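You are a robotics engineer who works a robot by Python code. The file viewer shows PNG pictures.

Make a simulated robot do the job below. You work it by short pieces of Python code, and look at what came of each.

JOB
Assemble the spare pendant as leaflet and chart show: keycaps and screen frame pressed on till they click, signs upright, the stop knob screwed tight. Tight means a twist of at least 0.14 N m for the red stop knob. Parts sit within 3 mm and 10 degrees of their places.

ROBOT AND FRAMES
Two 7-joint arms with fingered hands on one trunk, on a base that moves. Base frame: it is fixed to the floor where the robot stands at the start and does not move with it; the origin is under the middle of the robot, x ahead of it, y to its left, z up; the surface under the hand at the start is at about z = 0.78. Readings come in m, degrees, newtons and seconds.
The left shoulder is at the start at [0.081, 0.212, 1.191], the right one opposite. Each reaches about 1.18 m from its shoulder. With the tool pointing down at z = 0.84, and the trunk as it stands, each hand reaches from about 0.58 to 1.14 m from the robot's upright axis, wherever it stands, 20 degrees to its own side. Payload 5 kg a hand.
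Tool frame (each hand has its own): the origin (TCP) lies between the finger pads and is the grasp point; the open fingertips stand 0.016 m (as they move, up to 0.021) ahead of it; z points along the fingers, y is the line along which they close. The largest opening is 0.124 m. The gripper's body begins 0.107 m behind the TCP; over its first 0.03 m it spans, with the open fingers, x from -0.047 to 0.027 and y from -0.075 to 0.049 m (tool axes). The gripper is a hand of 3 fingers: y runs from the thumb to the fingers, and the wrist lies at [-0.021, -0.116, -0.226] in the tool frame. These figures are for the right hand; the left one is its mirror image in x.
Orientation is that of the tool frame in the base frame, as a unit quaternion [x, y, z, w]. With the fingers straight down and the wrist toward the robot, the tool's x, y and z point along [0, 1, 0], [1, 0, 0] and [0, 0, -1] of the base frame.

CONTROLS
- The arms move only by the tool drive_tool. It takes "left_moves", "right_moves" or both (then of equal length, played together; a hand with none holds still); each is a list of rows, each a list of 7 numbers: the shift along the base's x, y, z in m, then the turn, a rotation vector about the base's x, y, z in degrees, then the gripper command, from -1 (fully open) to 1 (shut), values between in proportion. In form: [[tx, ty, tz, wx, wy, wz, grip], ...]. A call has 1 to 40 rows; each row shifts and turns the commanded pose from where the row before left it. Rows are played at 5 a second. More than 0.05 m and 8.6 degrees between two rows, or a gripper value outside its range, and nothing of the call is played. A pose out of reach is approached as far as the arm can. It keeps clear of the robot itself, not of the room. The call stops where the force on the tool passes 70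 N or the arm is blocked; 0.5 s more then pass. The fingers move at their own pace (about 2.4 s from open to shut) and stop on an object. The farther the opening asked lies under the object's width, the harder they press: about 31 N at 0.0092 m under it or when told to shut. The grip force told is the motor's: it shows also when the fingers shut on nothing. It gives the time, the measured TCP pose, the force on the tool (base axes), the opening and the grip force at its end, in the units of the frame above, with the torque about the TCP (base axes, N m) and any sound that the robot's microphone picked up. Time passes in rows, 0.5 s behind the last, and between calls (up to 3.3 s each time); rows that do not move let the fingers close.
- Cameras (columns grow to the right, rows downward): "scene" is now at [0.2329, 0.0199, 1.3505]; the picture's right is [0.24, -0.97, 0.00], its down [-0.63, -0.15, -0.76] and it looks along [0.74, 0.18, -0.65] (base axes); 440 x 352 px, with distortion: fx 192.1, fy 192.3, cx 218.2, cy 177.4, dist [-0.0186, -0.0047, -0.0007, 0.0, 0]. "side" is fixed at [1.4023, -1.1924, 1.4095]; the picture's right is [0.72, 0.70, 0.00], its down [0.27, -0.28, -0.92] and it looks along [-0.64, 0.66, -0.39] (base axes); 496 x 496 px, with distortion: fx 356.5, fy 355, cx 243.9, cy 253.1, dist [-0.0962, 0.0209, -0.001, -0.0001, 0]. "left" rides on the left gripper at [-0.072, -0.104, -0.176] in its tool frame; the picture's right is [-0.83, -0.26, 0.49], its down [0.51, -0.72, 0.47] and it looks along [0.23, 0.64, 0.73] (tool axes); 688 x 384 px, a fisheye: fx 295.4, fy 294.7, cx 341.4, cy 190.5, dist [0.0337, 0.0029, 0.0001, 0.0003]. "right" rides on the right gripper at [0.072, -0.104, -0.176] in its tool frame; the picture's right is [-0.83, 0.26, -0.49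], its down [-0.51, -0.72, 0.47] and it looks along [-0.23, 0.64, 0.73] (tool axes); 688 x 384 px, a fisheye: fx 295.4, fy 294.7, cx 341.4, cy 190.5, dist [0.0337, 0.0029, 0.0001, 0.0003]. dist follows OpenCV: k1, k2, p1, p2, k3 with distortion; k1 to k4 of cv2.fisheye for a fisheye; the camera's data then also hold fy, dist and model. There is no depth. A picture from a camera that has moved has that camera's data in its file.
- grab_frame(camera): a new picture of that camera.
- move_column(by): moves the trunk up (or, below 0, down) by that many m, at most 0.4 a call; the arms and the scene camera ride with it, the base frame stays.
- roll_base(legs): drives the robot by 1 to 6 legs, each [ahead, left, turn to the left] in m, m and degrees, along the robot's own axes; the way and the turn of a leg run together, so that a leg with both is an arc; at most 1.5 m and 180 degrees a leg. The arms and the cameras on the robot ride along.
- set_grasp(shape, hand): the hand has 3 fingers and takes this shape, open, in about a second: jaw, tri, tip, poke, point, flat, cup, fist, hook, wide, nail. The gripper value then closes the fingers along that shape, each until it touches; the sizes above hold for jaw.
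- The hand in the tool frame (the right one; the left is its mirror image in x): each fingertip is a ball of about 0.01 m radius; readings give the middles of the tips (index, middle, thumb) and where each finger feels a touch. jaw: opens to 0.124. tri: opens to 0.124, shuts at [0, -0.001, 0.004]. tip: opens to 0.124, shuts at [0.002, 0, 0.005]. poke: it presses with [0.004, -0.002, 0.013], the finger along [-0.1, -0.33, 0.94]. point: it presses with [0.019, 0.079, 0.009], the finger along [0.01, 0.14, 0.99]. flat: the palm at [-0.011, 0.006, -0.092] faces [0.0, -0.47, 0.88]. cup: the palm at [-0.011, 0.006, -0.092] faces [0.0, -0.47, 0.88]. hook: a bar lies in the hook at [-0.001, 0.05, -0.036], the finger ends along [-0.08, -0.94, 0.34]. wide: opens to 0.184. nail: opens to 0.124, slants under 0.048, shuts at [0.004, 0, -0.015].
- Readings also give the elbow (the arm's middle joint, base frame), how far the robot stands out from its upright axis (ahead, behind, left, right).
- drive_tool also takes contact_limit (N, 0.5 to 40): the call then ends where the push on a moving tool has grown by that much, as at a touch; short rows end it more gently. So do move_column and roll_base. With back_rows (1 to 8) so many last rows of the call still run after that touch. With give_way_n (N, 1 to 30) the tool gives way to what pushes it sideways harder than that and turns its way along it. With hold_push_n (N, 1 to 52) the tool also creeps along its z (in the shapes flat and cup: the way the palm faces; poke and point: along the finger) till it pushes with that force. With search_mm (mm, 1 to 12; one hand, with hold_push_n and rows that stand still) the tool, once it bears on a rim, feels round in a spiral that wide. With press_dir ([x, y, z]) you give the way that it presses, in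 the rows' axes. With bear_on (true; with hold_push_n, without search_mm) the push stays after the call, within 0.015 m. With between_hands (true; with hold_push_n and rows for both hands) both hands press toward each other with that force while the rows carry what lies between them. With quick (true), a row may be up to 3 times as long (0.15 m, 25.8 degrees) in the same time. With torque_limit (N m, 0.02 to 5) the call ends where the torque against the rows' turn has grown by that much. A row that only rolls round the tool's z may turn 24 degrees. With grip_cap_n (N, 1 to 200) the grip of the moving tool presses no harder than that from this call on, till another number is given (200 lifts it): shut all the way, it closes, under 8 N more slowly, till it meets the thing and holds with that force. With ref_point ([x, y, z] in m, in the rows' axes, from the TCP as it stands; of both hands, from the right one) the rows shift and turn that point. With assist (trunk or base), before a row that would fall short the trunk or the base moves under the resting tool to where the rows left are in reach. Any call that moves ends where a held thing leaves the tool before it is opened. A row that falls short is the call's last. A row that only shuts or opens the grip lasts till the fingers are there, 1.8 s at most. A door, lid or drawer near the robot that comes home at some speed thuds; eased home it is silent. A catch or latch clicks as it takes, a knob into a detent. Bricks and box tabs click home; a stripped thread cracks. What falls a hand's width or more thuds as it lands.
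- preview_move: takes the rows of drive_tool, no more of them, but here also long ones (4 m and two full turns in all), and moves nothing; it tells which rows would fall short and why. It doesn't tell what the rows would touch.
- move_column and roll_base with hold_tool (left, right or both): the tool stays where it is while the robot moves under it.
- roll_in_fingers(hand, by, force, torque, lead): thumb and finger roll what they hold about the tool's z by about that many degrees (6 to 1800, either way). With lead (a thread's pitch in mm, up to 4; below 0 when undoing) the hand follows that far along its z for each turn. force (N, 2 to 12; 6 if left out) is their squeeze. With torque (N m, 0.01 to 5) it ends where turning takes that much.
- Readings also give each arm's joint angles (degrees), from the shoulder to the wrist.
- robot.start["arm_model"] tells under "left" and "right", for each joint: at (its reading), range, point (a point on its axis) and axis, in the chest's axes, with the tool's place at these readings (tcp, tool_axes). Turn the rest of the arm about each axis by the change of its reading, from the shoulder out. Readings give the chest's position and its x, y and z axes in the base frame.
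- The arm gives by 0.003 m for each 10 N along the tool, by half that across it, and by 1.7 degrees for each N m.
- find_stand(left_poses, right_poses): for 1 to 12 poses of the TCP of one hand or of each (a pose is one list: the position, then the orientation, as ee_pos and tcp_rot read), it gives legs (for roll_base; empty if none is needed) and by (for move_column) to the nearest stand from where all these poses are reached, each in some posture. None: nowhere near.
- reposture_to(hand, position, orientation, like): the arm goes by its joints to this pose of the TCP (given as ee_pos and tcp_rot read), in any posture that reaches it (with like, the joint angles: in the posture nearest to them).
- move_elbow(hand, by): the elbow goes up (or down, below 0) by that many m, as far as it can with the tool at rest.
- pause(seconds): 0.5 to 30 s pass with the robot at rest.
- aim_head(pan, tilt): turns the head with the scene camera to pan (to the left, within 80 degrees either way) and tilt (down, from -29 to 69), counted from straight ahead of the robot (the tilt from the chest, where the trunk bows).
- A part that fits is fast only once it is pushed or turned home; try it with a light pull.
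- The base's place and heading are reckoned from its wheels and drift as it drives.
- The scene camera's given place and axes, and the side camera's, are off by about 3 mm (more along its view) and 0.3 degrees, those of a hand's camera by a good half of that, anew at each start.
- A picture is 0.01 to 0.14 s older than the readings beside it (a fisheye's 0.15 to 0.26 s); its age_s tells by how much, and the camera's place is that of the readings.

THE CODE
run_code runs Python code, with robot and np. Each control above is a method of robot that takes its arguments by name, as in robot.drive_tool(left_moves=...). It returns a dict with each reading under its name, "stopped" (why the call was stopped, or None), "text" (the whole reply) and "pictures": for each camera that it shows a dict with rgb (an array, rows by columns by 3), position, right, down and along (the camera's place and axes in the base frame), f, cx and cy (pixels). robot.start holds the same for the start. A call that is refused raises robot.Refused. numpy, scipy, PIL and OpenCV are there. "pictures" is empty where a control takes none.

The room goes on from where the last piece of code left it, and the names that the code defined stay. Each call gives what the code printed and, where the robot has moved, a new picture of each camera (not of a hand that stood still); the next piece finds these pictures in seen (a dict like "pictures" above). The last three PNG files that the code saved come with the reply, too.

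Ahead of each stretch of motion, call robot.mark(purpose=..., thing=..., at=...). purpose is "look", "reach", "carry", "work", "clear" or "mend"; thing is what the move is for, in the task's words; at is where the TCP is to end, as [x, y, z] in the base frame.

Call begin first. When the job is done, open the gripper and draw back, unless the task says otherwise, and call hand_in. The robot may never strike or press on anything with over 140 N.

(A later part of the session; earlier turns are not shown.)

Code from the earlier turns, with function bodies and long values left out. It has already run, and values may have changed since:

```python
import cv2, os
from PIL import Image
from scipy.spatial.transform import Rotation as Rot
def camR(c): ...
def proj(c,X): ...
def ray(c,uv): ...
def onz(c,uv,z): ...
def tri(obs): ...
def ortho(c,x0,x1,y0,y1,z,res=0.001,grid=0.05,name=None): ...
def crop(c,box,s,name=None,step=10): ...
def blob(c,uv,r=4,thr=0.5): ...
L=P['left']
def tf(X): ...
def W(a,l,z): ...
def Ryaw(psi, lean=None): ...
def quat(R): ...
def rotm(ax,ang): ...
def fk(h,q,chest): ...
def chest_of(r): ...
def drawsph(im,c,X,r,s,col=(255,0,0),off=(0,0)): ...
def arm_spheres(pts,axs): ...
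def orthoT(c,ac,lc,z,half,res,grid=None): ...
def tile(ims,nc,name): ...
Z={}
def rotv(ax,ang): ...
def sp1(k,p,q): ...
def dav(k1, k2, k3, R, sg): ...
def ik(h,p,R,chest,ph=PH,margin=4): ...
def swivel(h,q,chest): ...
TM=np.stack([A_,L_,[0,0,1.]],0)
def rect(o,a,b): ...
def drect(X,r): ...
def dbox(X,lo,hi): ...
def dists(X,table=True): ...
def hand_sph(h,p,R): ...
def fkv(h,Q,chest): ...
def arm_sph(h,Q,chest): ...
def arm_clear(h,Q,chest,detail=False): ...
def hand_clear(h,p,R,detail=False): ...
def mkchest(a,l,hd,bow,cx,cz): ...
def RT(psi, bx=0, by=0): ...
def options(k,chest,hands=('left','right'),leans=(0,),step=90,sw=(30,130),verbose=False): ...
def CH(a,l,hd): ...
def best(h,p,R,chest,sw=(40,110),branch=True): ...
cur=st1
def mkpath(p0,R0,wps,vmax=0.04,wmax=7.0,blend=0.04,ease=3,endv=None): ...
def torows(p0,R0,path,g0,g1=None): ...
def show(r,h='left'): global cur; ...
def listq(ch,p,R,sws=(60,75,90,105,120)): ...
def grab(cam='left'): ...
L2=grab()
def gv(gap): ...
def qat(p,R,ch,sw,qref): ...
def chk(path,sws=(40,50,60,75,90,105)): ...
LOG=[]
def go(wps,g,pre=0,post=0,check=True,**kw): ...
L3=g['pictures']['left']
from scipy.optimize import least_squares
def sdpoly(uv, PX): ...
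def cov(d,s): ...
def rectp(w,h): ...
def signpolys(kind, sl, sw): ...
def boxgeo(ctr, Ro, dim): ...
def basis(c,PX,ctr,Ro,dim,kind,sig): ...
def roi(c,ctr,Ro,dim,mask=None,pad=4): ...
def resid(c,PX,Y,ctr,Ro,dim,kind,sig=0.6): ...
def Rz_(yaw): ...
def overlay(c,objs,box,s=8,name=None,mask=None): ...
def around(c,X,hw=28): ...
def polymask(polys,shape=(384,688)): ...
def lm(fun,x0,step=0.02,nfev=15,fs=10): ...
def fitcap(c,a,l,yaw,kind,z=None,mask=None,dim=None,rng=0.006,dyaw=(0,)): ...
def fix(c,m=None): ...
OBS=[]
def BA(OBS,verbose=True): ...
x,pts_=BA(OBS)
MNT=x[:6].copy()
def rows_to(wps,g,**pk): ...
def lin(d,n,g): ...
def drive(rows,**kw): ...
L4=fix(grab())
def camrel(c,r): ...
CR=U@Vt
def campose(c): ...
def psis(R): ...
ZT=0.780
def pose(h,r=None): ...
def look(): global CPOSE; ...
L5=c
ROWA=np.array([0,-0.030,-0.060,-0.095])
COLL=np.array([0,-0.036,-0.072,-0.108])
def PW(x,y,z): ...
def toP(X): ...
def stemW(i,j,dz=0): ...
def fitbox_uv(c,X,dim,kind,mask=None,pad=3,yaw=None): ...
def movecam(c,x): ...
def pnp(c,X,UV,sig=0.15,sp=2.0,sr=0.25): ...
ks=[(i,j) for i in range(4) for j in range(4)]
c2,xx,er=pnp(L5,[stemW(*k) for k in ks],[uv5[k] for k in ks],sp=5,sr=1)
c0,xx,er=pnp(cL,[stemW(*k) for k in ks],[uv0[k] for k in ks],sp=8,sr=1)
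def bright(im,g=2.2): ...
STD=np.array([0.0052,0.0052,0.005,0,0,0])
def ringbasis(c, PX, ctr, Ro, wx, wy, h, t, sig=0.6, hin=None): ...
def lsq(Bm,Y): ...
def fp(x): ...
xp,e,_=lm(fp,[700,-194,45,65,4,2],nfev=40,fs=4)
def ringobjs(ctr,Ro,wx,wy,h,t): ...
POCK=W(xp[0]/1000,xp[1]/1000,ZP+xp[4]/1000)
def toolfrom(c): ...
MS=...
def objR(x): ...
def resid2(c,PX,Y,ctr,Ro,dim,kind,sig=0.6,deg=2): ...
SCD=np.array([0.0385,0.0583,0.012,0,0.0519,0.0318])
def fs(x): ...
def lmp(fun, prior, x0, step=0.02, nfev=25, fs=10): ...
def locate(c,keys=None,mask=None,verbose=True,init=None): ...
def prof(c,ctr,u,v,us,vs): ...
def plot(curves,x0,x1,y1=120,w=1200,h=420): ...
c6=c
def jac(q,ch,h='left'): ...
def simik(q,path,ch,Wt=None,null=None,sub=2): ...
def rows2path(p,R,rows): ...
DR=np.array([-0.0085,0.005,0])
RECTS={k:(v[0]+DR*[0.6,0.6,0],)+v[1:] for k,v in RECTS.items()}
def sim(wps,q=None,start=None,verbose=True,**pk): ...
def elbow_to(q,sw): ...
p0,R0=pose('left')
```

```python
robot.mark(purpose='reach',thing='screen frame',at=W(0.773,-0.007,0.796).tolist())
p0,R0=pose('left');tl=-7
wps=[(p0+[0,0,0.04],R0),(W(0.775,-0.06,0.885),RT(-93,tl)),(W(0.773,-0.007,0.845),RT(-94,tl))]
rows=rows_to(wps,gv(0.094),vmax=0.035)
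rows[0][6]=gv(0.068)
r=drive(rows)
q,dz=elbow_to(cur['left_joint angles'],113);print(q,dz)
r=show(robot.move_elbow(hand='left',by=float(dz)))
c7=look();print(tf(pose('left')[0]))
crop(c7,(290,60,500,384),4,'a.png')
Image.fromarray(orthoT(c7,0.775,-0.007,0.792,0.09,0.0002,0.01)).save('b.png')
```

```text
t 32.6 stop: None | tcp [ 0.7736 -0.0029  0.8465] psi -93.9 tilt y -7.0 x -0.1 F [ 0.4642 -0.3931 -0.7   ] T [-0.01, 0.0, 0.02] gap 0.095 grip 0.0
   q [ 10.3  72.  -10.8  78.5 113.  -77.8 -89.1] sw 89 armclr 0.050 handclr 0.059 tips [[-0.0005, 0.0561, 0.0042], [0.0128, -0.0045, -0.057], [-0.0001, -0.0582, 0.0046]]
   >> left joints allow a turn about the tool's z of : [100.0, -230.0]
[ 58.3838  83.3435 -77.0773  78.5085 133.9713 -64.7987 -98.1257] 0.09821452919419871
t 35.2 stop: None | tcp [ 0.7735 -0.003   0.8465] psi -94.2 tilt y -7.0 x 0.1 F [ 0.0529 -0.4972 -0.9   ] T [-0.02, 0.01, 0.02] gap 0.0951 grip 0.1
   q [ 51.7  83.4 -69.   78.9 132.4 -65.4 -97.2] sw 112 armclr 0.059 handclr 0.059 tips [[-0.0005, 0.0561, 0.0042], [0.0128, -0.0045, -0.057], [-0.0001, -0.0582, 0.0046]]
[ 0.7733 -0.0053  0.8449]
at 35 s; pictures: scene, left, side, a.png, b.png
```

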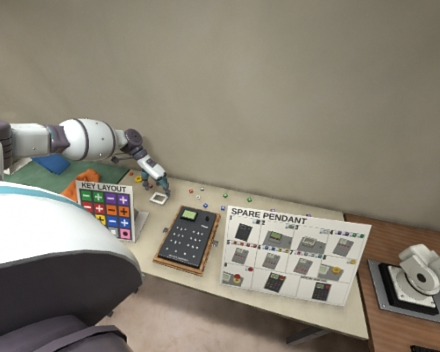

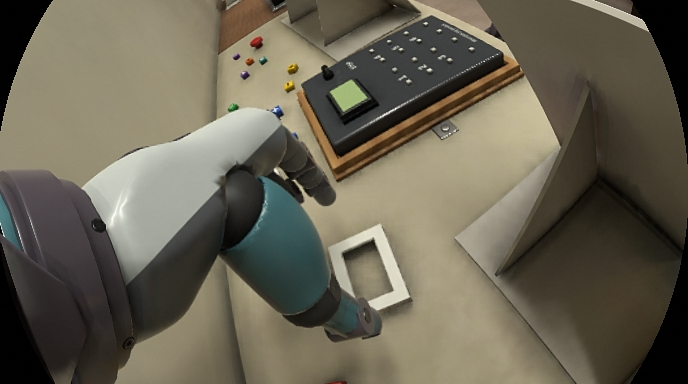

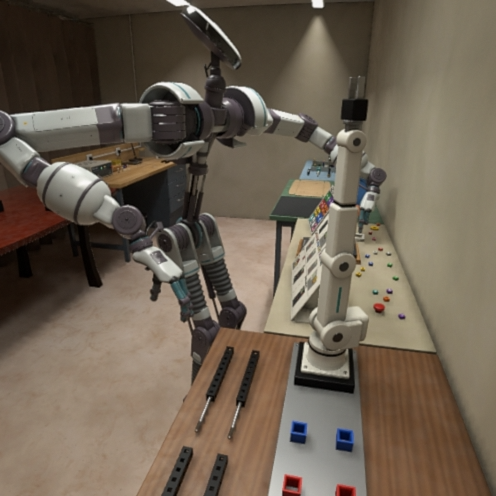

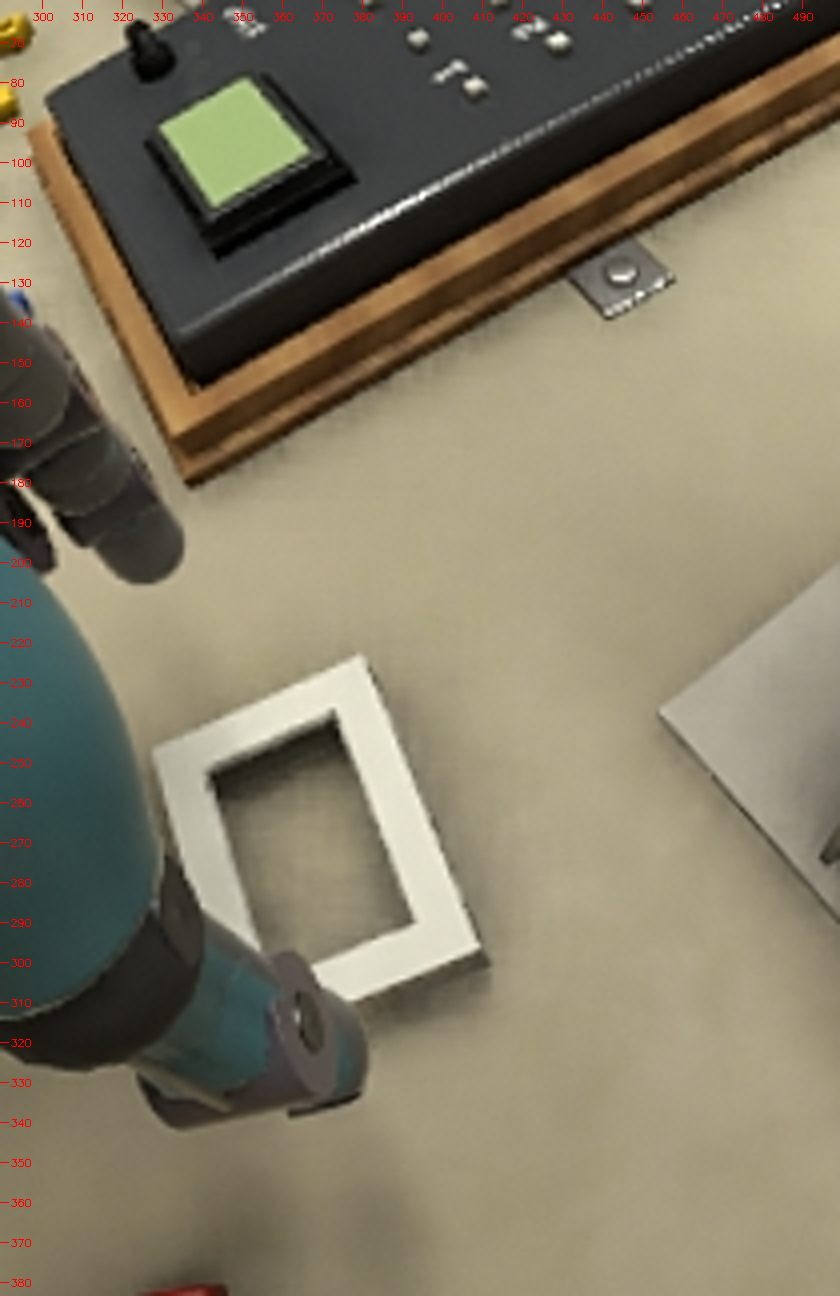

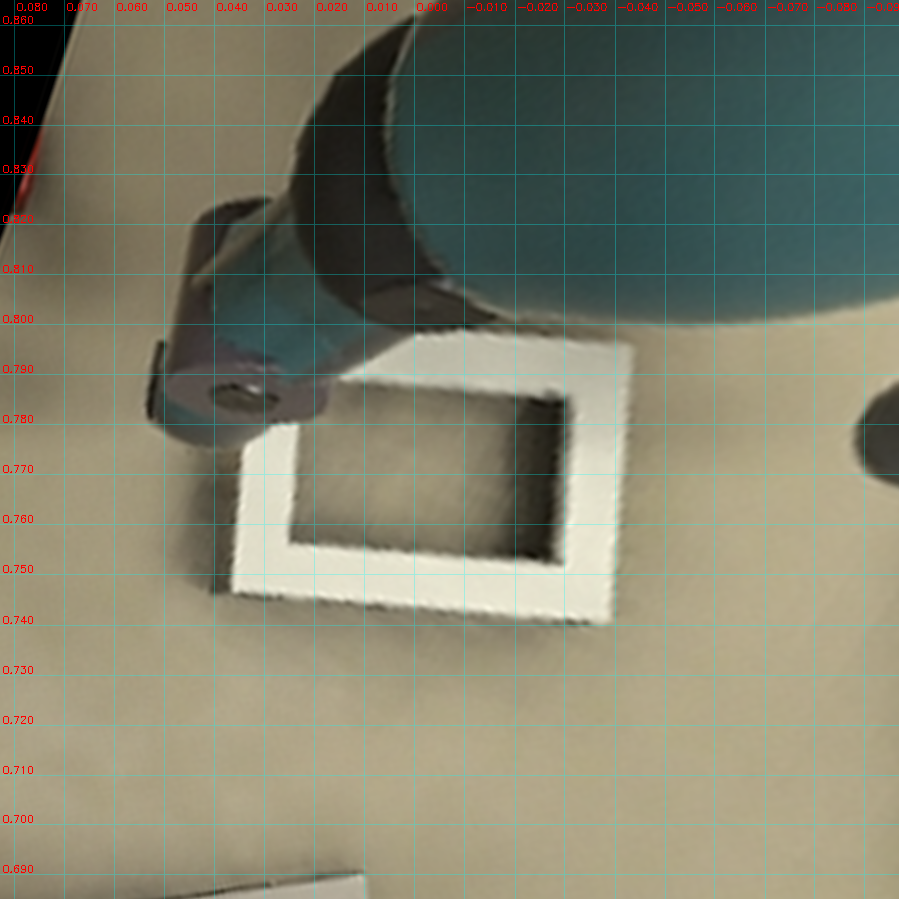

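```python
def locate2(c,keys=None,mask=None):
    # coarse search of a common image shift first
    keys=ks if keys is None else keys;g=cv2.GaussianBlur(c['rgb'].astype(np.float32).mean(2),(0,0),1.2)-cv2.GaussianBlur(c['rgb'].astype(np.float32).mean(2),(0,0),4)
    best_=None
    for da in np.arange(-5,5.1,1):
        for dl in np.arange(-5,5.1,1):
            cc=movecam(c,np.r_[W(da,dl,0),0,0,0]);uv=proj(cc,np.array([stemW(*k) for k in keys])).astype(np.float32)
            s_=cv2.remap(g,uv[None,:,0],uv[None,:,1],cv2.INTER_LINEAR).sum()
            if best_ is None or s_>best_[0]: best_=(s_,cc)
    return locate(c,keys,mask,init=best_[1])
c7p=locate2(c7)
r7=roi(c7p,W(0.699,-0.193,0.828),Rz_(0),SCD*[1,1,0.4,1,1,1],None,pad=0.5);r6=roi(c6,W(0.699,-0.193,0.828),Rz_(0),SCD*[1,1,0.4,1,1,1],MS,pad=0.5)
def f(x):
    D=np.array([x[6]+6.6,x[7]+6.6,12,0,x[7],x[6]])/1000
    return np.r_[resid2(c7p,*r7,W(*(x[:3]/1000)),objR(x[3:6]),D,'scr',deg=1),resid2(c6,*r6,W(*(x[:3]/1000)),objR(x[3:6]),D,'scr',deg=3)]
x_,e=lmp(f,lambda x:[0],[699,-193,828,0,0,0,31.8,51.9]);print(x_,e)
cb=dict(c7p);cb['rgb']=bright(c7p['rgb'],2.5);overlay(cb,ringobjs(POCK,Rz_(0),*(xp[2:6]/1000))+[(W(*(x_[:3]/1000)),objR(x_[3:6]),SCD,'scr')],(310,55,390,135),12,'a.png');crop(cb,(310,55,390,135),12,'b.png')
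M7=polymask([[(0,100),(270,105),(335,190),(335,208),(318,210),(326,240),(332,272),(341,286),(365,296),(383,318),(383,336),(335,345),(300,330),(0,384)]])
FD=np.array([0.055,0.0755,0.014,0,0.0545,0.033])
PX,Y=roi(c7,W(0.7705,-0.003,0.794),Rz_(-4.5),FD,M7,pad=4)
def ff(x):
    ctr=W(x[0]/1000,x[1]/1000,ZT+x[5]/1000);Ro=Rz_(x[2])
    Bm=ringbasis(c7,PX,ctr,Ro,x[3]/1000,x[4]/1000,x[5]/1000,x[6]/1000);m=(PX-PX.mean(0))/30
    return lsq(np.c_[Bm,Bm[:,4]*m[:,0],Bm[:,4]*m[:,1],Bm[:,5]*m[:,0],Bm[:,5]*m[:,1]],Y)
xf,e=lmp(ff,lambda x:[0],[770.5,-3,-4.5,55,75.5,14,10.5]);print(xf,e)
overlay(c7,ringobjs(W(xf[0]/1000,xf[1]/1000,ZT+xf[5]/1000),Rz_(xf[2]),*(xf[3:7]/1000)),(320,215,420,320),9,'c.png',M7)
```

```text
pnp n 16 shift [-0.2861  1.4587 -0.2898] rot [-0.0779 -0.107  -0.117 ] err med 0.09 max 0.38
[ 699.3217 -193.1793  827.7301   -0.0166    0.3384   -1.0975   32.1164   51.7642] 7.581881732817799
[768.9812   2.3223  -4.6528  52.7162  72.1916  23.7961  10.4263] 12.404111854018206
at 35 s; pictures: a.png, b.png, c.png
```

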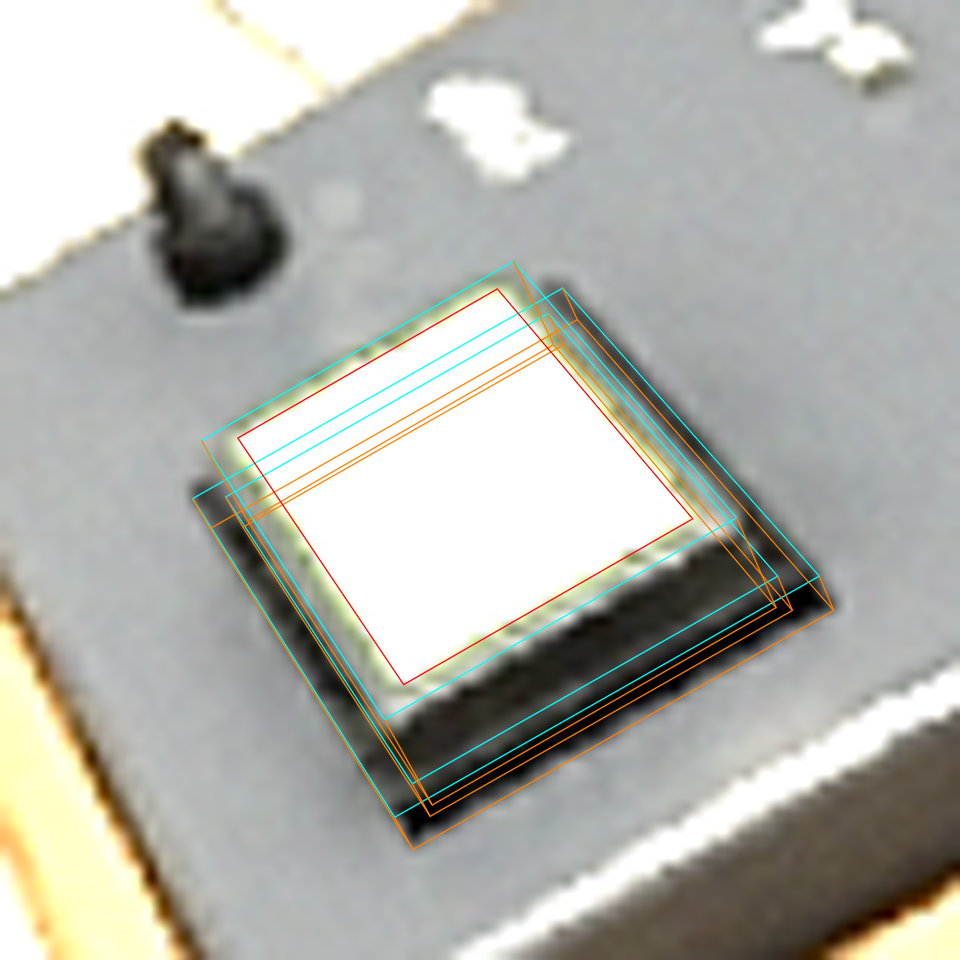

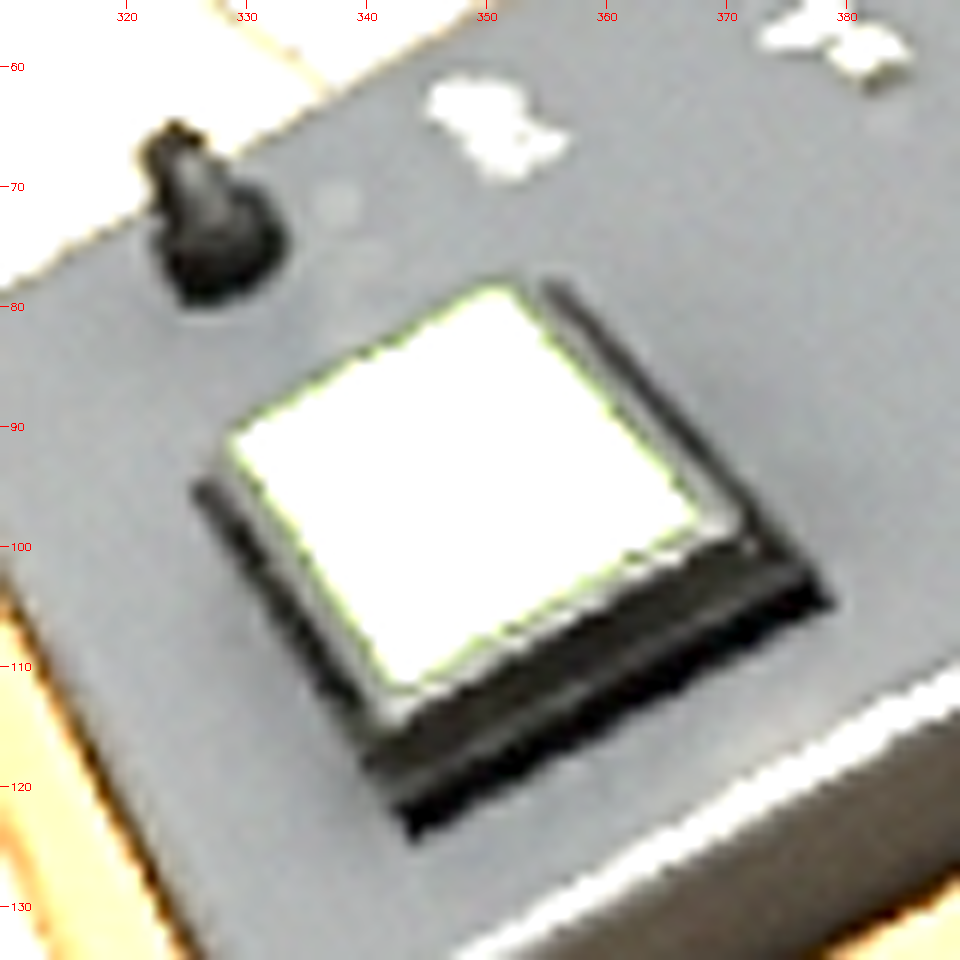

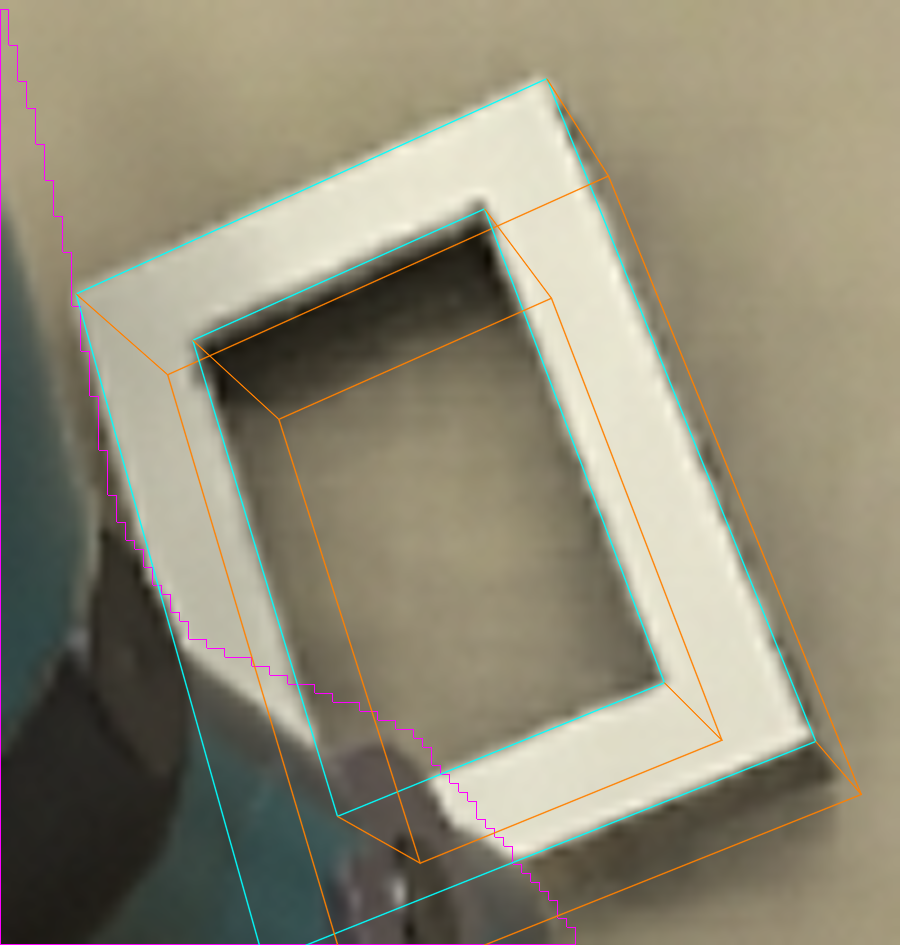

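```python
def f(x):
    D=np.array([x[4]+6.6,x[5]+6.6,12,0,x[5],x[4]])/1000;D2=np.array([x[6]+6.6,x[7]+6.6,12,0,x[7],x[6]])/1000
    return np.r_[resid2(c7p,*r7,W(*(x[:3]/1000)),Rz_(x[3]),D2,'scr',deg=1),resid2(c6,*r6,W(*(x[:3]/1000)),Rz_(x[3]),D,'scr',deg=3)]
x_,e=lmp(f,lambda x:[0],[699,-193,828,0,31.8,51.9,31.8,51.9]);print(x_,e)
def stemobs(c):
    out={}
    for k in ks: out[k]=fitbox_uv(c,stemW(*k),STD,None)[0]
    return out
SV={'L5':(L5['raw'],stemobs(c2)),'c6':(c6['raw'],stemobs(c6)),'c7':(c7p['raw'],stemobs(c7p)),'L0':(L,stemobs(c0))}
capobs=[o for o in OBS]
def BA2(extra=True):
    cams={'L0':L,'L2':L2,'L3':L3,'L4':L4['raw'],'L5':L5['raw'],'c6':c6['raw'],'c7':c7p['raw']};cn=list(cams);keys=sorted(set(o[1] for o in capobs))
    n0=15+6*len(cn)
    def fun(x):
        cs={n:fix(cams[n],x[:6]) for n in cn}
        for i,n in enumerate(cn):
            d=x[15+6*i:21+6*i];tp=campose(cams[n])[0];Rr=Rot.from_rotvec(np.radians(d[3:])).as_matrix()
            cs[n]=movecam(cs[n],np.r_[d[:3]+1000*(Rr-np.eye(3))@(cs[n]['position']-tp),d[3:]])
        def dr(a,l,n): return (a+x[8]/1000-np.radians(x[10])*(l+0.4),l+x[9]/1000+np.radians(x[10])*(a-0.7)) if n=='L0' else (a,l)
        res=[]
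        for o in capobs:
            j=keys.index(o[1]);a,l=pts_[o[1]][:2]+x[n0+2*j:n0+2*j+2]/1000
            res+=list((proj(cs[o[4]],W(*dr(a,l,o[4]),(790.5+x[6])/1000))-o[2])/(o[3]*1.3))
        for n,(c,ob) in SV.items():
            for k,uv in ob.items():
                v=rotm([0,0,1],np.radians(x[13]))@np.array([ROWA[k[0]],COLL[k[1]],0])*(1+x[14]/100)
                res+=list((proj(cs[n],W(*dr(0.630+x[11]/1000+v[0],-0.168+x[12]/1000+v[1],n),(823+x[7])/1000))-uv)/0.15)
        res+=[x[0]/1.7,x[1]/1.7,x[2]/4]+list(x[3:6]/0.2)+[x[8]/6,x[9]/6,x[10]/0.5,x[14]/0.01]
        if extra:
            res+=[x[6]/0.8,(x[7]-0.5)/1.0]
            p,R=campose(L3);res+=list((proj(fix(L3,x[:6]),p+R@np.array([-0.0005,0.0482,0.0051]))-[327.5,202.5])/1.0)
        pc=x[15:n0].reshape(-1,6);res+=list((pc[:,:3]/0.7).ravel())+list((pc[:,3:]/0.12).ravel())
        return np.array(res)
    s=least_squares(fun,np.zeros(n0+2*len(keys)));x=s.x;sd=np.sqrt(np.diag(np.linalg.inv(s.jac.T@s.jac)))
    print('mount',x[:6],'+-',sd[:6],'\nzcap,zstem',790.5+x[6],823+x[7],sd[6:8],'drift',x[8:11],'pend',x[11:15],'rms',np.sqrt(np.mean(s.fun**2)));print(x[15:n0].reshape(-1,6))
    print('cam in tool shift',CR@x[:3])
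    return x,{k:pts_[k][:2]+x[n0+2*j:n0+2*j+2]/1000 for j,k in enumerate(keys)}
print('old cam in tool shift',CR@MNT[:3]);xa,_=BA2(False);xb,capxy=BA2(True)
```

```text
[ 699.314  -193.2519  827.7164    0.172    32.0226   52.3052   32.2075   53.2923] 7.602195700837862
old cam in tool shift [ 0.1004 -3.417  -0.8856]
mount [-0.2438  1.8509 -3.7943 -0.1021  0.1934 -0.0533] +- [1.2899 1.2622 2.0271 0.0788 0.0802 0.0951] 
zcap,zstem 790.7556492491705 822.0619898836062 [2.4346 2.3496] drift [ 4.5932 -3.7844 -0.0195] pend [ 0.7505 -0.993   0.2486  0.0001] rms 0.5319051561733166
[[-0.0801  0.0122 -0.9093 -0.0111  0.0067 -0.0075]
 [-0.2215 -0.1772  0.067  -0.0463  0.0352  0.0411]
 [-0.0933  0.1677 -0.7506  0.0668  0.0508 -0.0276]
 [ 0.1859 -0.2023  0.69   -0.0261 -0.0245 -0.0087]
 [ 0.9344 -0.2757  0.863  -0.1117 -0.0045 -0.0169]
 [-0.2983  0.4175 -0.2744  0.0523  0.0471 -0.0188]
 [-0.427   0.0579  0.3143 -0.0083 -0.0596  0.0217]]
cam in tool shift [ 0.2608 -3.7027 -2.0259]
mount [ 0.1585  1.4901 -4.4111 -0.0995  0.211  -0.0284] +- [0.6741 0.7014 0.9112 0.0771 0.0785 0.0917] 
zcap,zstem 790.8088838685795 822.5809162652469 [0.6387 0.6795] drift [ 4.6464 -4.5698 -0.0204] pend [ 0.042  -0.6432  0.2215 -0.0001] rms 0.5366122202666351
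[[-0.0862  0.0211 -0.8091 -0.0139  0.0093 -0.0073]
 [-0.4002 -0.0105  0.1565 -0.0187  0.0609  0.0446]
 [ 0.0533  0.0228 -0.8454  0.0677  0.0541 -0.0277]
 [ 0.3178 -0.3278  0.5663 -0.0271 -0.0205 -0.0083]
 [ 0.8866 -0.2267  0.9662 -0.1219 -0.0042 -0.0173]
 [-0.3505  0.4694 -0.1706  0.0416  0.0462 -0.019 ]
 [-0.4208  0.0518  0.3499 -0.0164 -0.0604  0.0233]]
cam in tool shift [-0.3989 -3.9424 -2.4499]
at 35 s; pictures: none, as the robot has not moved
```

```python
MNT=xb[:6].copy();PO=np.array([0.630,-0.1686,0.8226]);PYAW=0.22;ZC=0.7907;ZP=PO[2]-0.005
POCK=PW(0.0691,-0.0253,-0.0005)
c7=fix(c7)
PX,Y=roi(c7,W(0.7705,-0.003,0.794),Rz_(-4.5),FD,M7,pad=2)
for hh_ in(13,15):
    xf,e=lmp(ff,lambda x:[(x[5]-hh_)*1000],[770.5,-3,-4.5,55,75.5,hh_,10.5]);print(xf,e)
xf,e=lmp(ff,lambda x:[(x[5]-14)*1000],[770.5,-3,-4.5,55,75.5,14,10.5]);print(xf,e)
overlay(c7,ringobjs(W(xf[0]/1000,xf[1]/1000,ZT+xf[5]/1000),Rz_(xf[2]),*(xf[3:7]/1000)),(320,215,420,320),9,'c.png',M7)
def tcp_for(X,R,ztip=0.0165):
    # TCP so that the fingertips' pinch line (tool z = 0.005) is over X, tips just clear of the table
    p=np.array([X[0],X[1],ZT+ztip-0.005])-R@np.array([0,0,0.005]);return p
Rg=RT(-90+xf[2],-7);pg=tcp_for(W(xf[0]/1000,xf[1]/1000,0),Rg);print(tf(pg))
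sim([(pg+[0,0,0.02],Rg),(pg,Rg)])
```

```text
[770.8311  -2.9109  -4.6645  55.7385  76.1982  13.0265  11.0932] 14.939332989522441
[770.4841  -2.0089  -4.6517  55.2432  75.5689  15.0252  10.9935] 14.360152734223867
[770.658   -2.4576  -4.6617  55.4938  75.8801  14.0263  11.0444] 14.646851873155315
[ 0.7713 -0.0025  0.7965]
rows 4 arm 0.051(chart,row 3) hand 0.046(chart,row 2) jointmargin 30(j5) maxdq 2 min|q6| 64 sw_end 113 qend [  50.   80.  -70.   74.  133.  -64. -102.]
at 35 s; pictures: c.png
```

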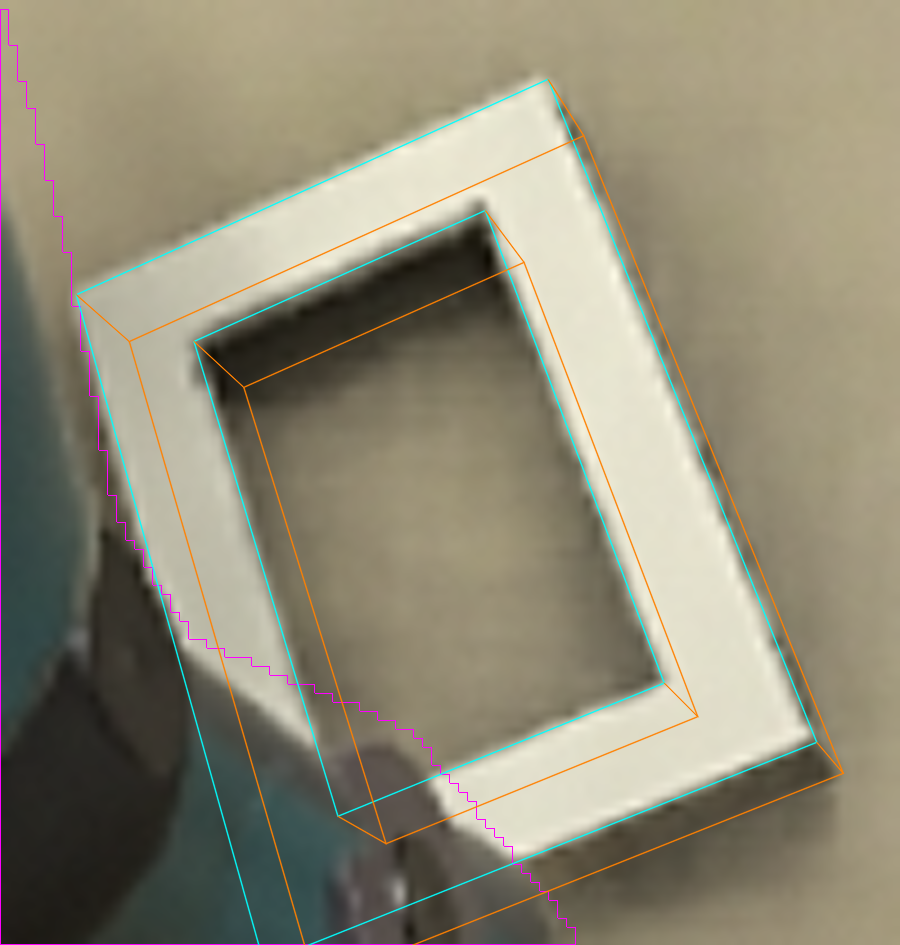

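```python
pg=tcp_for(W(xf[0]/1000,xf[1]/1000,0),Rg,0.0168);g=gv(0.092)
robot.mark(purpose='reach',thing='screen frame',at=pg.tolist())
rows=rows_to([(pg+[0,0,0.022],Rg),(pg,Rg)],g,vmax=0.012,blend=0.01,ease=2)+[[0,0,0,0,0,0,g],[0,0,0,0,0,0,1],[0,0,0,0,0,0,1]]
r=drive(rows,grip_cap_n=16)
c8=look();p,R=pose('left');print(tf(p),psis(R));crop(c8,(290,170,420,330),6,'a.png')
```

```text
t 38.5 stop: None | tcp [ 0.7718 -0.0029  0.7974] psi -95.0 tilt y -7.1 x -0.0 F [0.9762 0.4658 0.    ] T [0.0, -0.01, -0.02] gap 0.0712 grip 16.1
   q [  52.4   79.9  -73.3   74.4  133.8  -64.  -101.8] sw 114 armclr 0.053 handclr 0.048 tips [[0.0, 0.0454, 0.0046], [0.0132, -0.005, -0.0655], [0.0, -0.0444, 0.0042]]
   >> left_mean force : [-0.04, 0.03, -0.13]
   >> left_touch : [[0.0001, 0.0385, 0.0045], None, [-0.0002, -0.0369, 0.0041]]
   >> right_mean force : [-0.28, -0.18, -0.03]
   >> left joints allow a turn about the tool's z of : [100.0, -50.0]
[ 0.7704 -0.0032  0.7973] [-95.031   -6.994    0.1159]
at 38 s; pictures: scene, left, side, a.png
```

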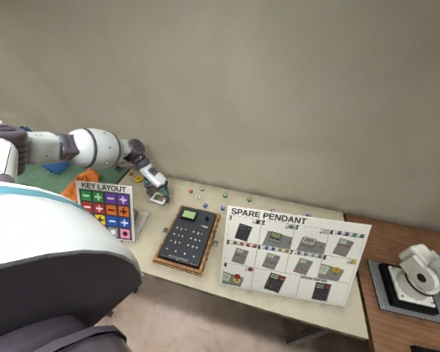

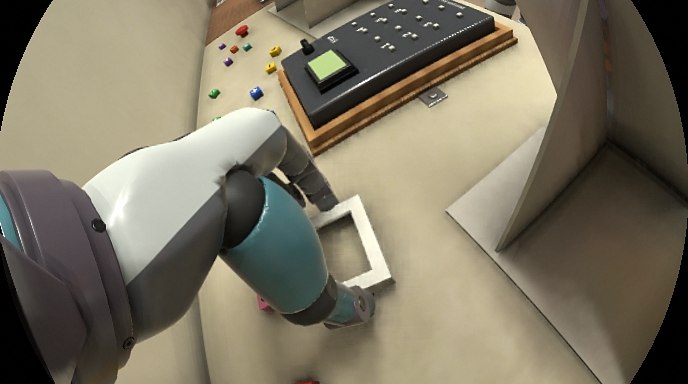

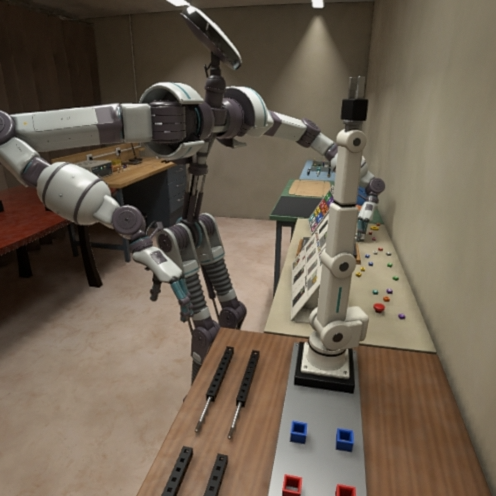

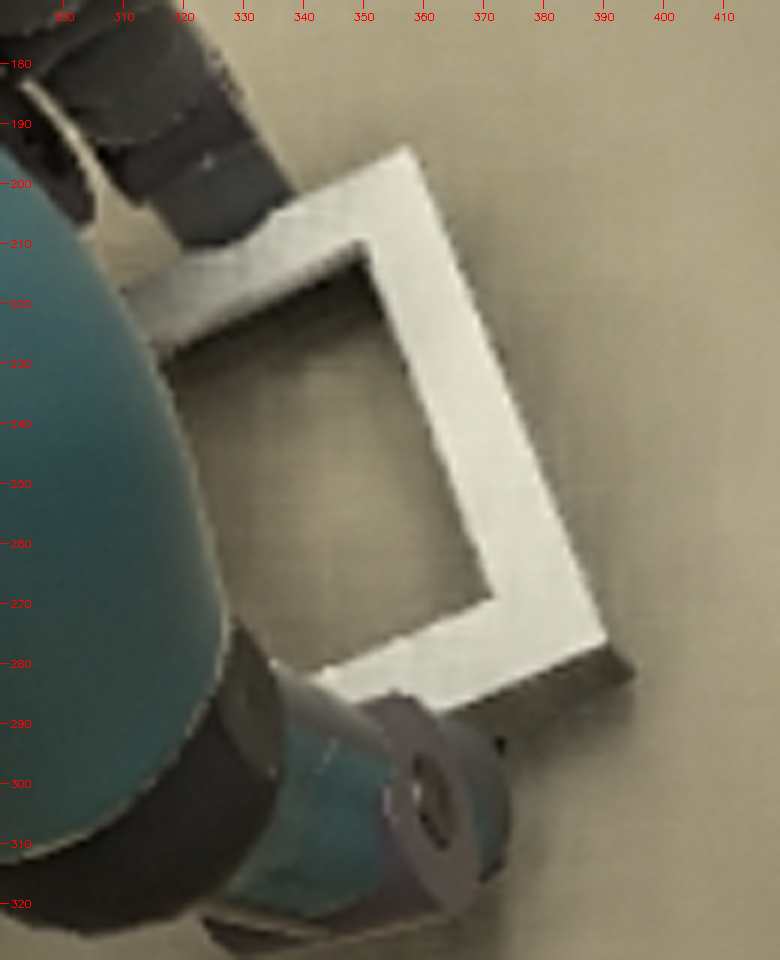

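```python
M8=polymask([[(0,100),(270,105),(325,178),(341,202),(328,213),(318,213),(310,218),(320,240),(329,272),(338,281),(358,283),(376,298),(376,316),(335,332),(300,328),(0,384)]])
def fitframe(c,M,h=None,tiltfree=False,x0=None):
    p,R=toolfrom(c);y=TM@R[:,1];yaw=np.degrees(np.arctan2(y[1],y[0]))+90
    X0=p+R@np.array([0,0.0008,0.0035]);PX,Y=roi(c,X0,Rz_(yaw),FD,M,pad=2);m=(PX-PX.mean(0))/30
    def f(x):
        Bm=ringbasis(c,PX,p+R@x[:3]/1000,objR(x[3:6]),*(x[6:10]/1000))
        ex=[Bm[:,4]*t for t in(m[:,0],m[:,1],m[:,0]**2,m[:,0]*m[:,1],m[:,1]**2,m[:,0]**3)]+[Bm[:,6]*t for t in(m[:,0]**2,m[:,0]*m[:,1],m[:,1]**2)]
        return lsq(np.c_[Bm,np.stack(ex,1)],Y)
    return f,p,R,yaw
f,p,R,yaw=fitframe(c8,M8)
x8,e=lmp(f,lambda x:[((p+R@x[:3]/1000)[2]*1000-780-x[8])*1000,x[4]*1000,x[5]*1000,(x[8]-14)*300],[0,0.8,3.5,yaw,0,0,55.5,75.8,14,11]);print(x8,e,yaw)
overlay(c8,ringobjs(p+R@x8[:3]/1000,objR(x8[3:6]),*(x8[6:10]/1000)),(300,185,405,310),8,'b.png',M8)
p0,R0=pose('left');Rp=RT(-90+PYAW-(x8[3]-yaw),-7)
pt=POCK-Rp@x8[:3]/1000;pt[2]=0.857
robot.mark(purpose='carry',thing='screen frame',at=[pt[0],pt[1],0.835])
wps=[(p0+[0,0,0.075],R0),(pt+[0,0,0.022],Rp),(pt,Rp)]
if sim(wps)[2]>0.025:
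    r=go(wps,1,vmax=0.03)
    c9=locate2(look());p,R=toolfrom(c9);print(tf(p),psis(R));crop(c9,(290,170,420,330),6,'a.png')
```

```text
[ 1.9164  2.3054  3.1706 -5.0634 -0.0142 -0.0039 58.5991 75.7654 13.9255 11.0853] 10.68705157816927 -5.031022671013503
rows 10 arm 0.059(wall,row 0) hand 0.047(chart,row 0) jointmargin 30(j5) maxdq 6 min|q6| 46 sw_end 108 qend [ 55.  84. -73. 106. 119. -46. -70.]
t 41.5 stop: None | tcp [ 0.6982 -0.1917  0.8548] psi -89.8 tilt y -6.7 x -0.1 F [0.1883 0.1206 0.2   ] T [0.02, -0.01, 0.01] gap 0.0711 grip 15.4
   q [ 50.9  84.1 -69.1 106.  118.3 -46.  -69. ] sw 107 armclr 0.083 handclr 0.077 tips [[0.0, 0.0454, 0.0046], [0.0137, -0.0032, -0.0708], [0.0, -0.0444, 0.0042]]
   >> left_touch : [[0.001, 0.0394, 0.0052], None, [0.0002, -0.0364, 0.0044]]
   >> left joints allow a turn about the tool's z of : [140.0, -30.0]
pnp n 16 shift [ 0.5    -0.0297  2.008 ] rot [0.0795 0.0878 0.0396] err med 0.08 max 0.16
[ 0.6985 -0.1925  0.8571] [-89.7284  -6.7173   0.0305]
at 42 s; pictures: scene, left, side, b.png, a.png
```

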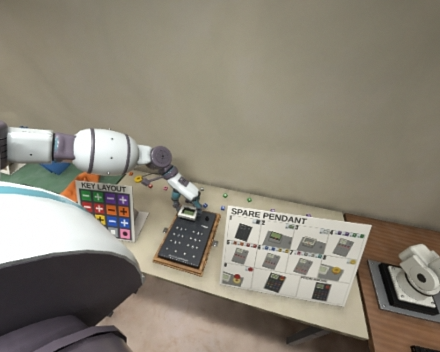

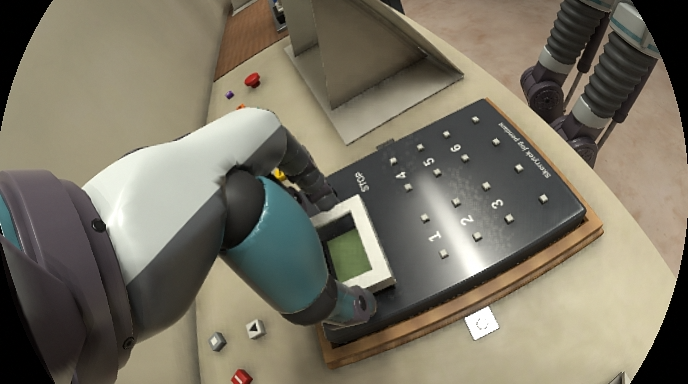

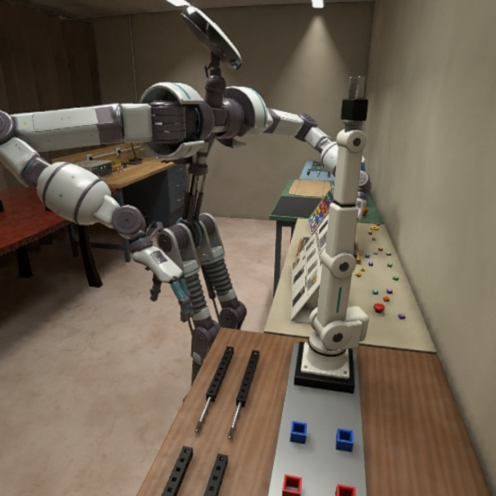

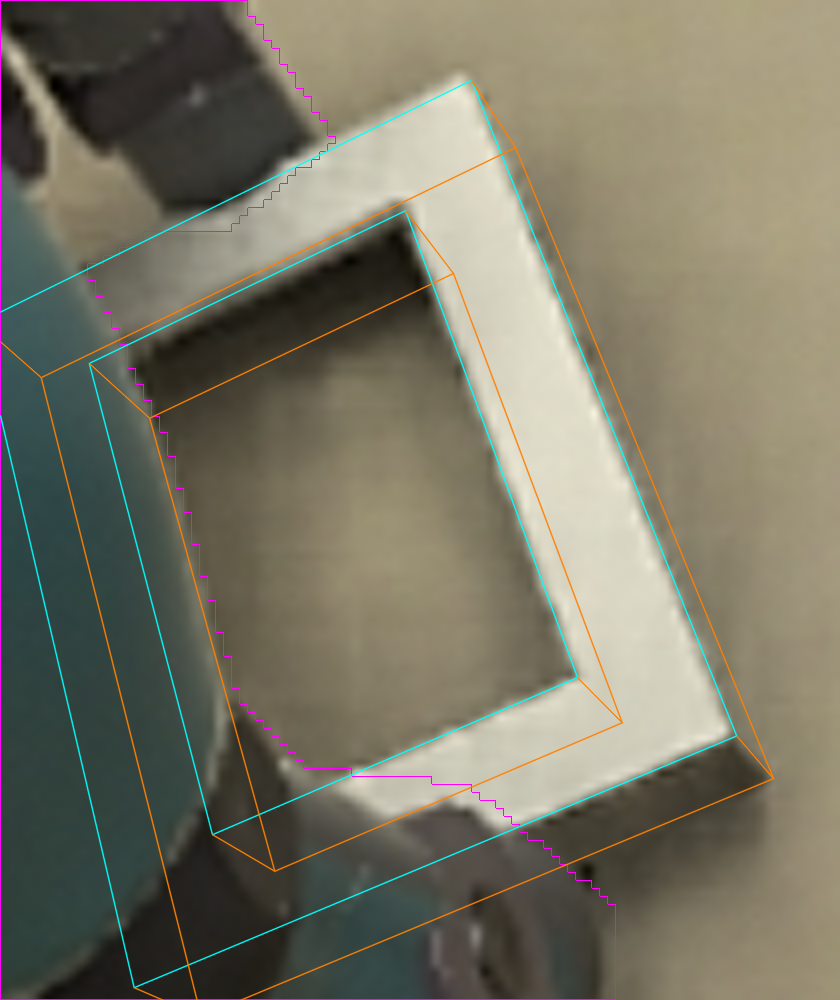

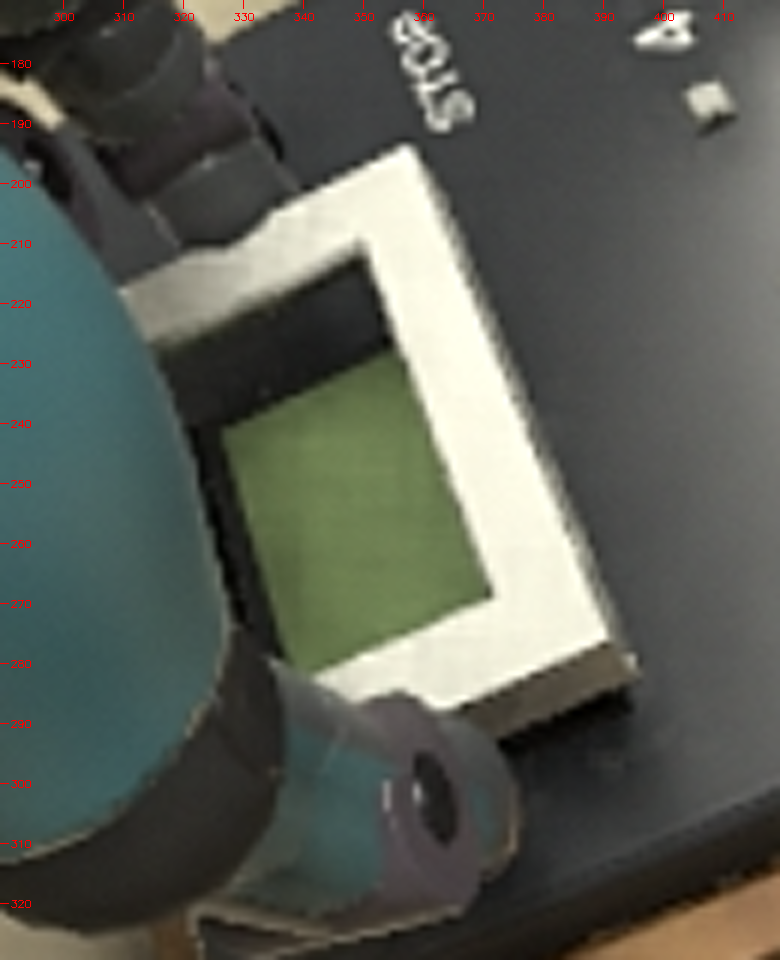

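```python
def edgepts(c,X0,X1,nrm,n=12,w=0.0025,mask=None,lin_=True):
    # sub-pixel offsets (m, along nrm) of the strongest edge along a 3D segment
    out=[];us=np.arange(-w,w,0.00005);img=c['rgb'].astype(np.float32)
    for t in np.linspace(0,1,n):
        X=X0+(X1-X0)*t;dd=(X1-X0)/np.linalg.norm(X1-X0)
        pr=prof(c,X,nrm,dd,us,np.arange(-0.001,0.0011,0.0005));uv=proj(c,X)
        if mask is not None and mask[int(uv[1]),int(uv[0])]: continue
        g=np.abs(np.gradient(pr));i=g.argmax();out.append((t,us[i],g[i]))
    return np.array(out)
p,R=toolfrom(c9);Xf=p+R@np.array([0.0005,0.0015,0.0032]);Ro=Rz_(0.25);ex,ey=Ro[:,0],Ro[:,1]
hx,hy,t_=0.0278,0.0379,0.0111
E={'near outer':(Xf-hx*ex-0.03*ey,Xf-hx*ex+0.03*ey,ex),'near inner':(Xf-(hx-t_)*ex-0.022*ey,Xf-(hx-t_)*ex+0.022*ey,ex),
'right outer':(Xf-hy*ey-0.024*ex,Xf-hy*ey-0.011*ex,ey),'right inner':(Xf-(hy-t_)*ey-0.013*ex,Xf-(hy-t_)*ey+0.010*ex,ey),
'left outer':(Xf+hy*ey-0.024*ex,Xf+hy*ey-0.010*ex,ey),'left inner':(Xf+(hy-t_)*ey-0.013*ex,Xf+(hy-t_)*ey+0.003*ex,ey)}
for k,v in E.items():
    e=edgepts(c9,*v);pf=np.polyfit(e[:,0]-0.5,e[:,1],1);print(k,'offset %.2f slope deg %.2f'%(pf[1]*1000,np.degrees(pf[0]/np.linalg.norm(v[1]-v[0]))),np.round(e[:,1]*1000,1))
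print(tf(Xf),tf(POCK))
# same edges in the hover picture, where the far side showed
Xg=W(0.7707,-0.0025,0.794);Ro=Rz_(-4.66);ex,ey=Ro[:,0],Ro[:,1]
for k,v in {'near outer':(Xg-hx*ex-0.03*ey,Xg-hx*ex+0.03*ey,ex),'near inner':(Xg-(hx-t_)*ex-0.022*ey,Xg-(hx-t_)*ex+0.022*ey,ex),'far inner':(Xg+(hx-t_)*ex-0.02*ey,Xg+(hx-t_)*ex+0.01*ey,ex),'far outer':(Xg+hx*ex-0.035*ey,Xg+hx*ex-0.02*ey,ex)}.items():
    e=edgepts(c7,*v);print('hover',k,np.round(e[:,1]*1000,1))
```

```text
near outer offset 0.15 slope deg -0.08 [ 0.4  0.1  0.4 -0.2  0.3  0.   0.4 -0.   0.3 -0.   0.2  0.2]
near inner offset -0.29 slope deg -0.45 [-0.1 -0.1 -0.3 -0.2 -0.  -0.4 -0.2 -0.3 -0.3 -0.3 -0.5 -0.5]
right outer offset -1.85 slope deg -0.79 [-1.6 -1.6 -1.9 -1.9 -2.1 -2.  -1.7 -1.5 -1.7 -2.  -1.9 -2. ]
right inner offset 0.13 slope deg 0.08 [ 0.1 -0.2  0.7  0.4  0.1 -0.2  0.2  0.2  0.1 -0.2  0.7 -0. ]
left outer offset -1.09 slope deg 0.39 [-1.2 -1.1 -1.1 -1.  -1.  -1.1 -1.2 -1.2 -0.9 -0.9 -1.1 -1.1]
left inner offset -0.74 slope deg 0.35 [-0.9 -0.8 -0.6 -0.7 -0.7 -0.8 -0.6 -0.6 -0.6 -0.7 -0.8 -0.7]
[ 0.6986 -0.1939  0.8539] [ 0.6992 -0.1936  0.8221]
hover near outer [0.6 0.1 0.1 0.4 0.3 0.3 0.6 0.4 0.5 0.5 0.5 0.4]
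hover near inner [ 0.3  0.5 -0.3 -0.1 -0.1 -0.1 -0.3  0.  -0.  -0.4 -0.2 -0.3]
hover far inner [-0.4 -0.4 -0.4 -0.  -0.1 -0.5 -0.2 -0.1  0.1  0.2 -0.  -0.4]
hover far outer [ 0.8  0.   0.2  0.5 -0.   0.2  0.3  0.3  0.4  0.5  0.3  0.5]
at 42 s; pictures: none, as the robot has not moved
```

```python
rows=lin(W(0.0007,0.0012,-0.006),2,1)+lin([0,0,-0.009],3,1)+lin([0,0,-0.010],10,1)
r=drive(rows,contact_limit=4)
c10=locate2(look());p,R=toolfrom(c10);print(tf(p),psis(R));crop(c10,(290,170,420,330),6,'a.png')
```

```text
t 44.7 stop: stopped in row 14 (left hand): the force on the tool changed by as much as was asked; the commanded pose now lies on the row's line, as far along as the tool got | tcp [ 0.699  -0.1907  0.8348] psi -89.8 tilt y -6.7 x -0.1 F [-1.5064 -0.9647 -1.1   ] T [-0.03, -0.02, -0.04] gap 0.0712 grip 15.8
   q [ 53.4  82.8 -73.9 104.1 119.2 -44.6 -71.1] sw 109 armclr 0.067 handclr 0.068 tips [[0.0, 0.0454, 0.0046], [0.0137, -0.0032, -0.0708], [-0.0008, -0.0439, 0.0043]]
   >> left_touch : [[0.0, 0.0391, 0.0051], None, [-0.0016, -0.0353, 0.0036]]
   >> left joints allow a turn about the tool's z of : [140.0, -30.0]
   >> heard : snap
   >> stopped in row 14 (left hand) : the force on the tool changed by as much as was asked; the commanded pose now lies on the row's line, as far along as the tool got
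pnp n 16 shift [-0.3408 -0.7687 -0.6176] rot [0.017  0.0429 0.0015] err med 0.05 max 0.13
[ 0.6994 -0.1913  0.8351] [-89.8827  -6.7086  -0.0049]
at 45 s; pictures: scene, left, side, a.png
```

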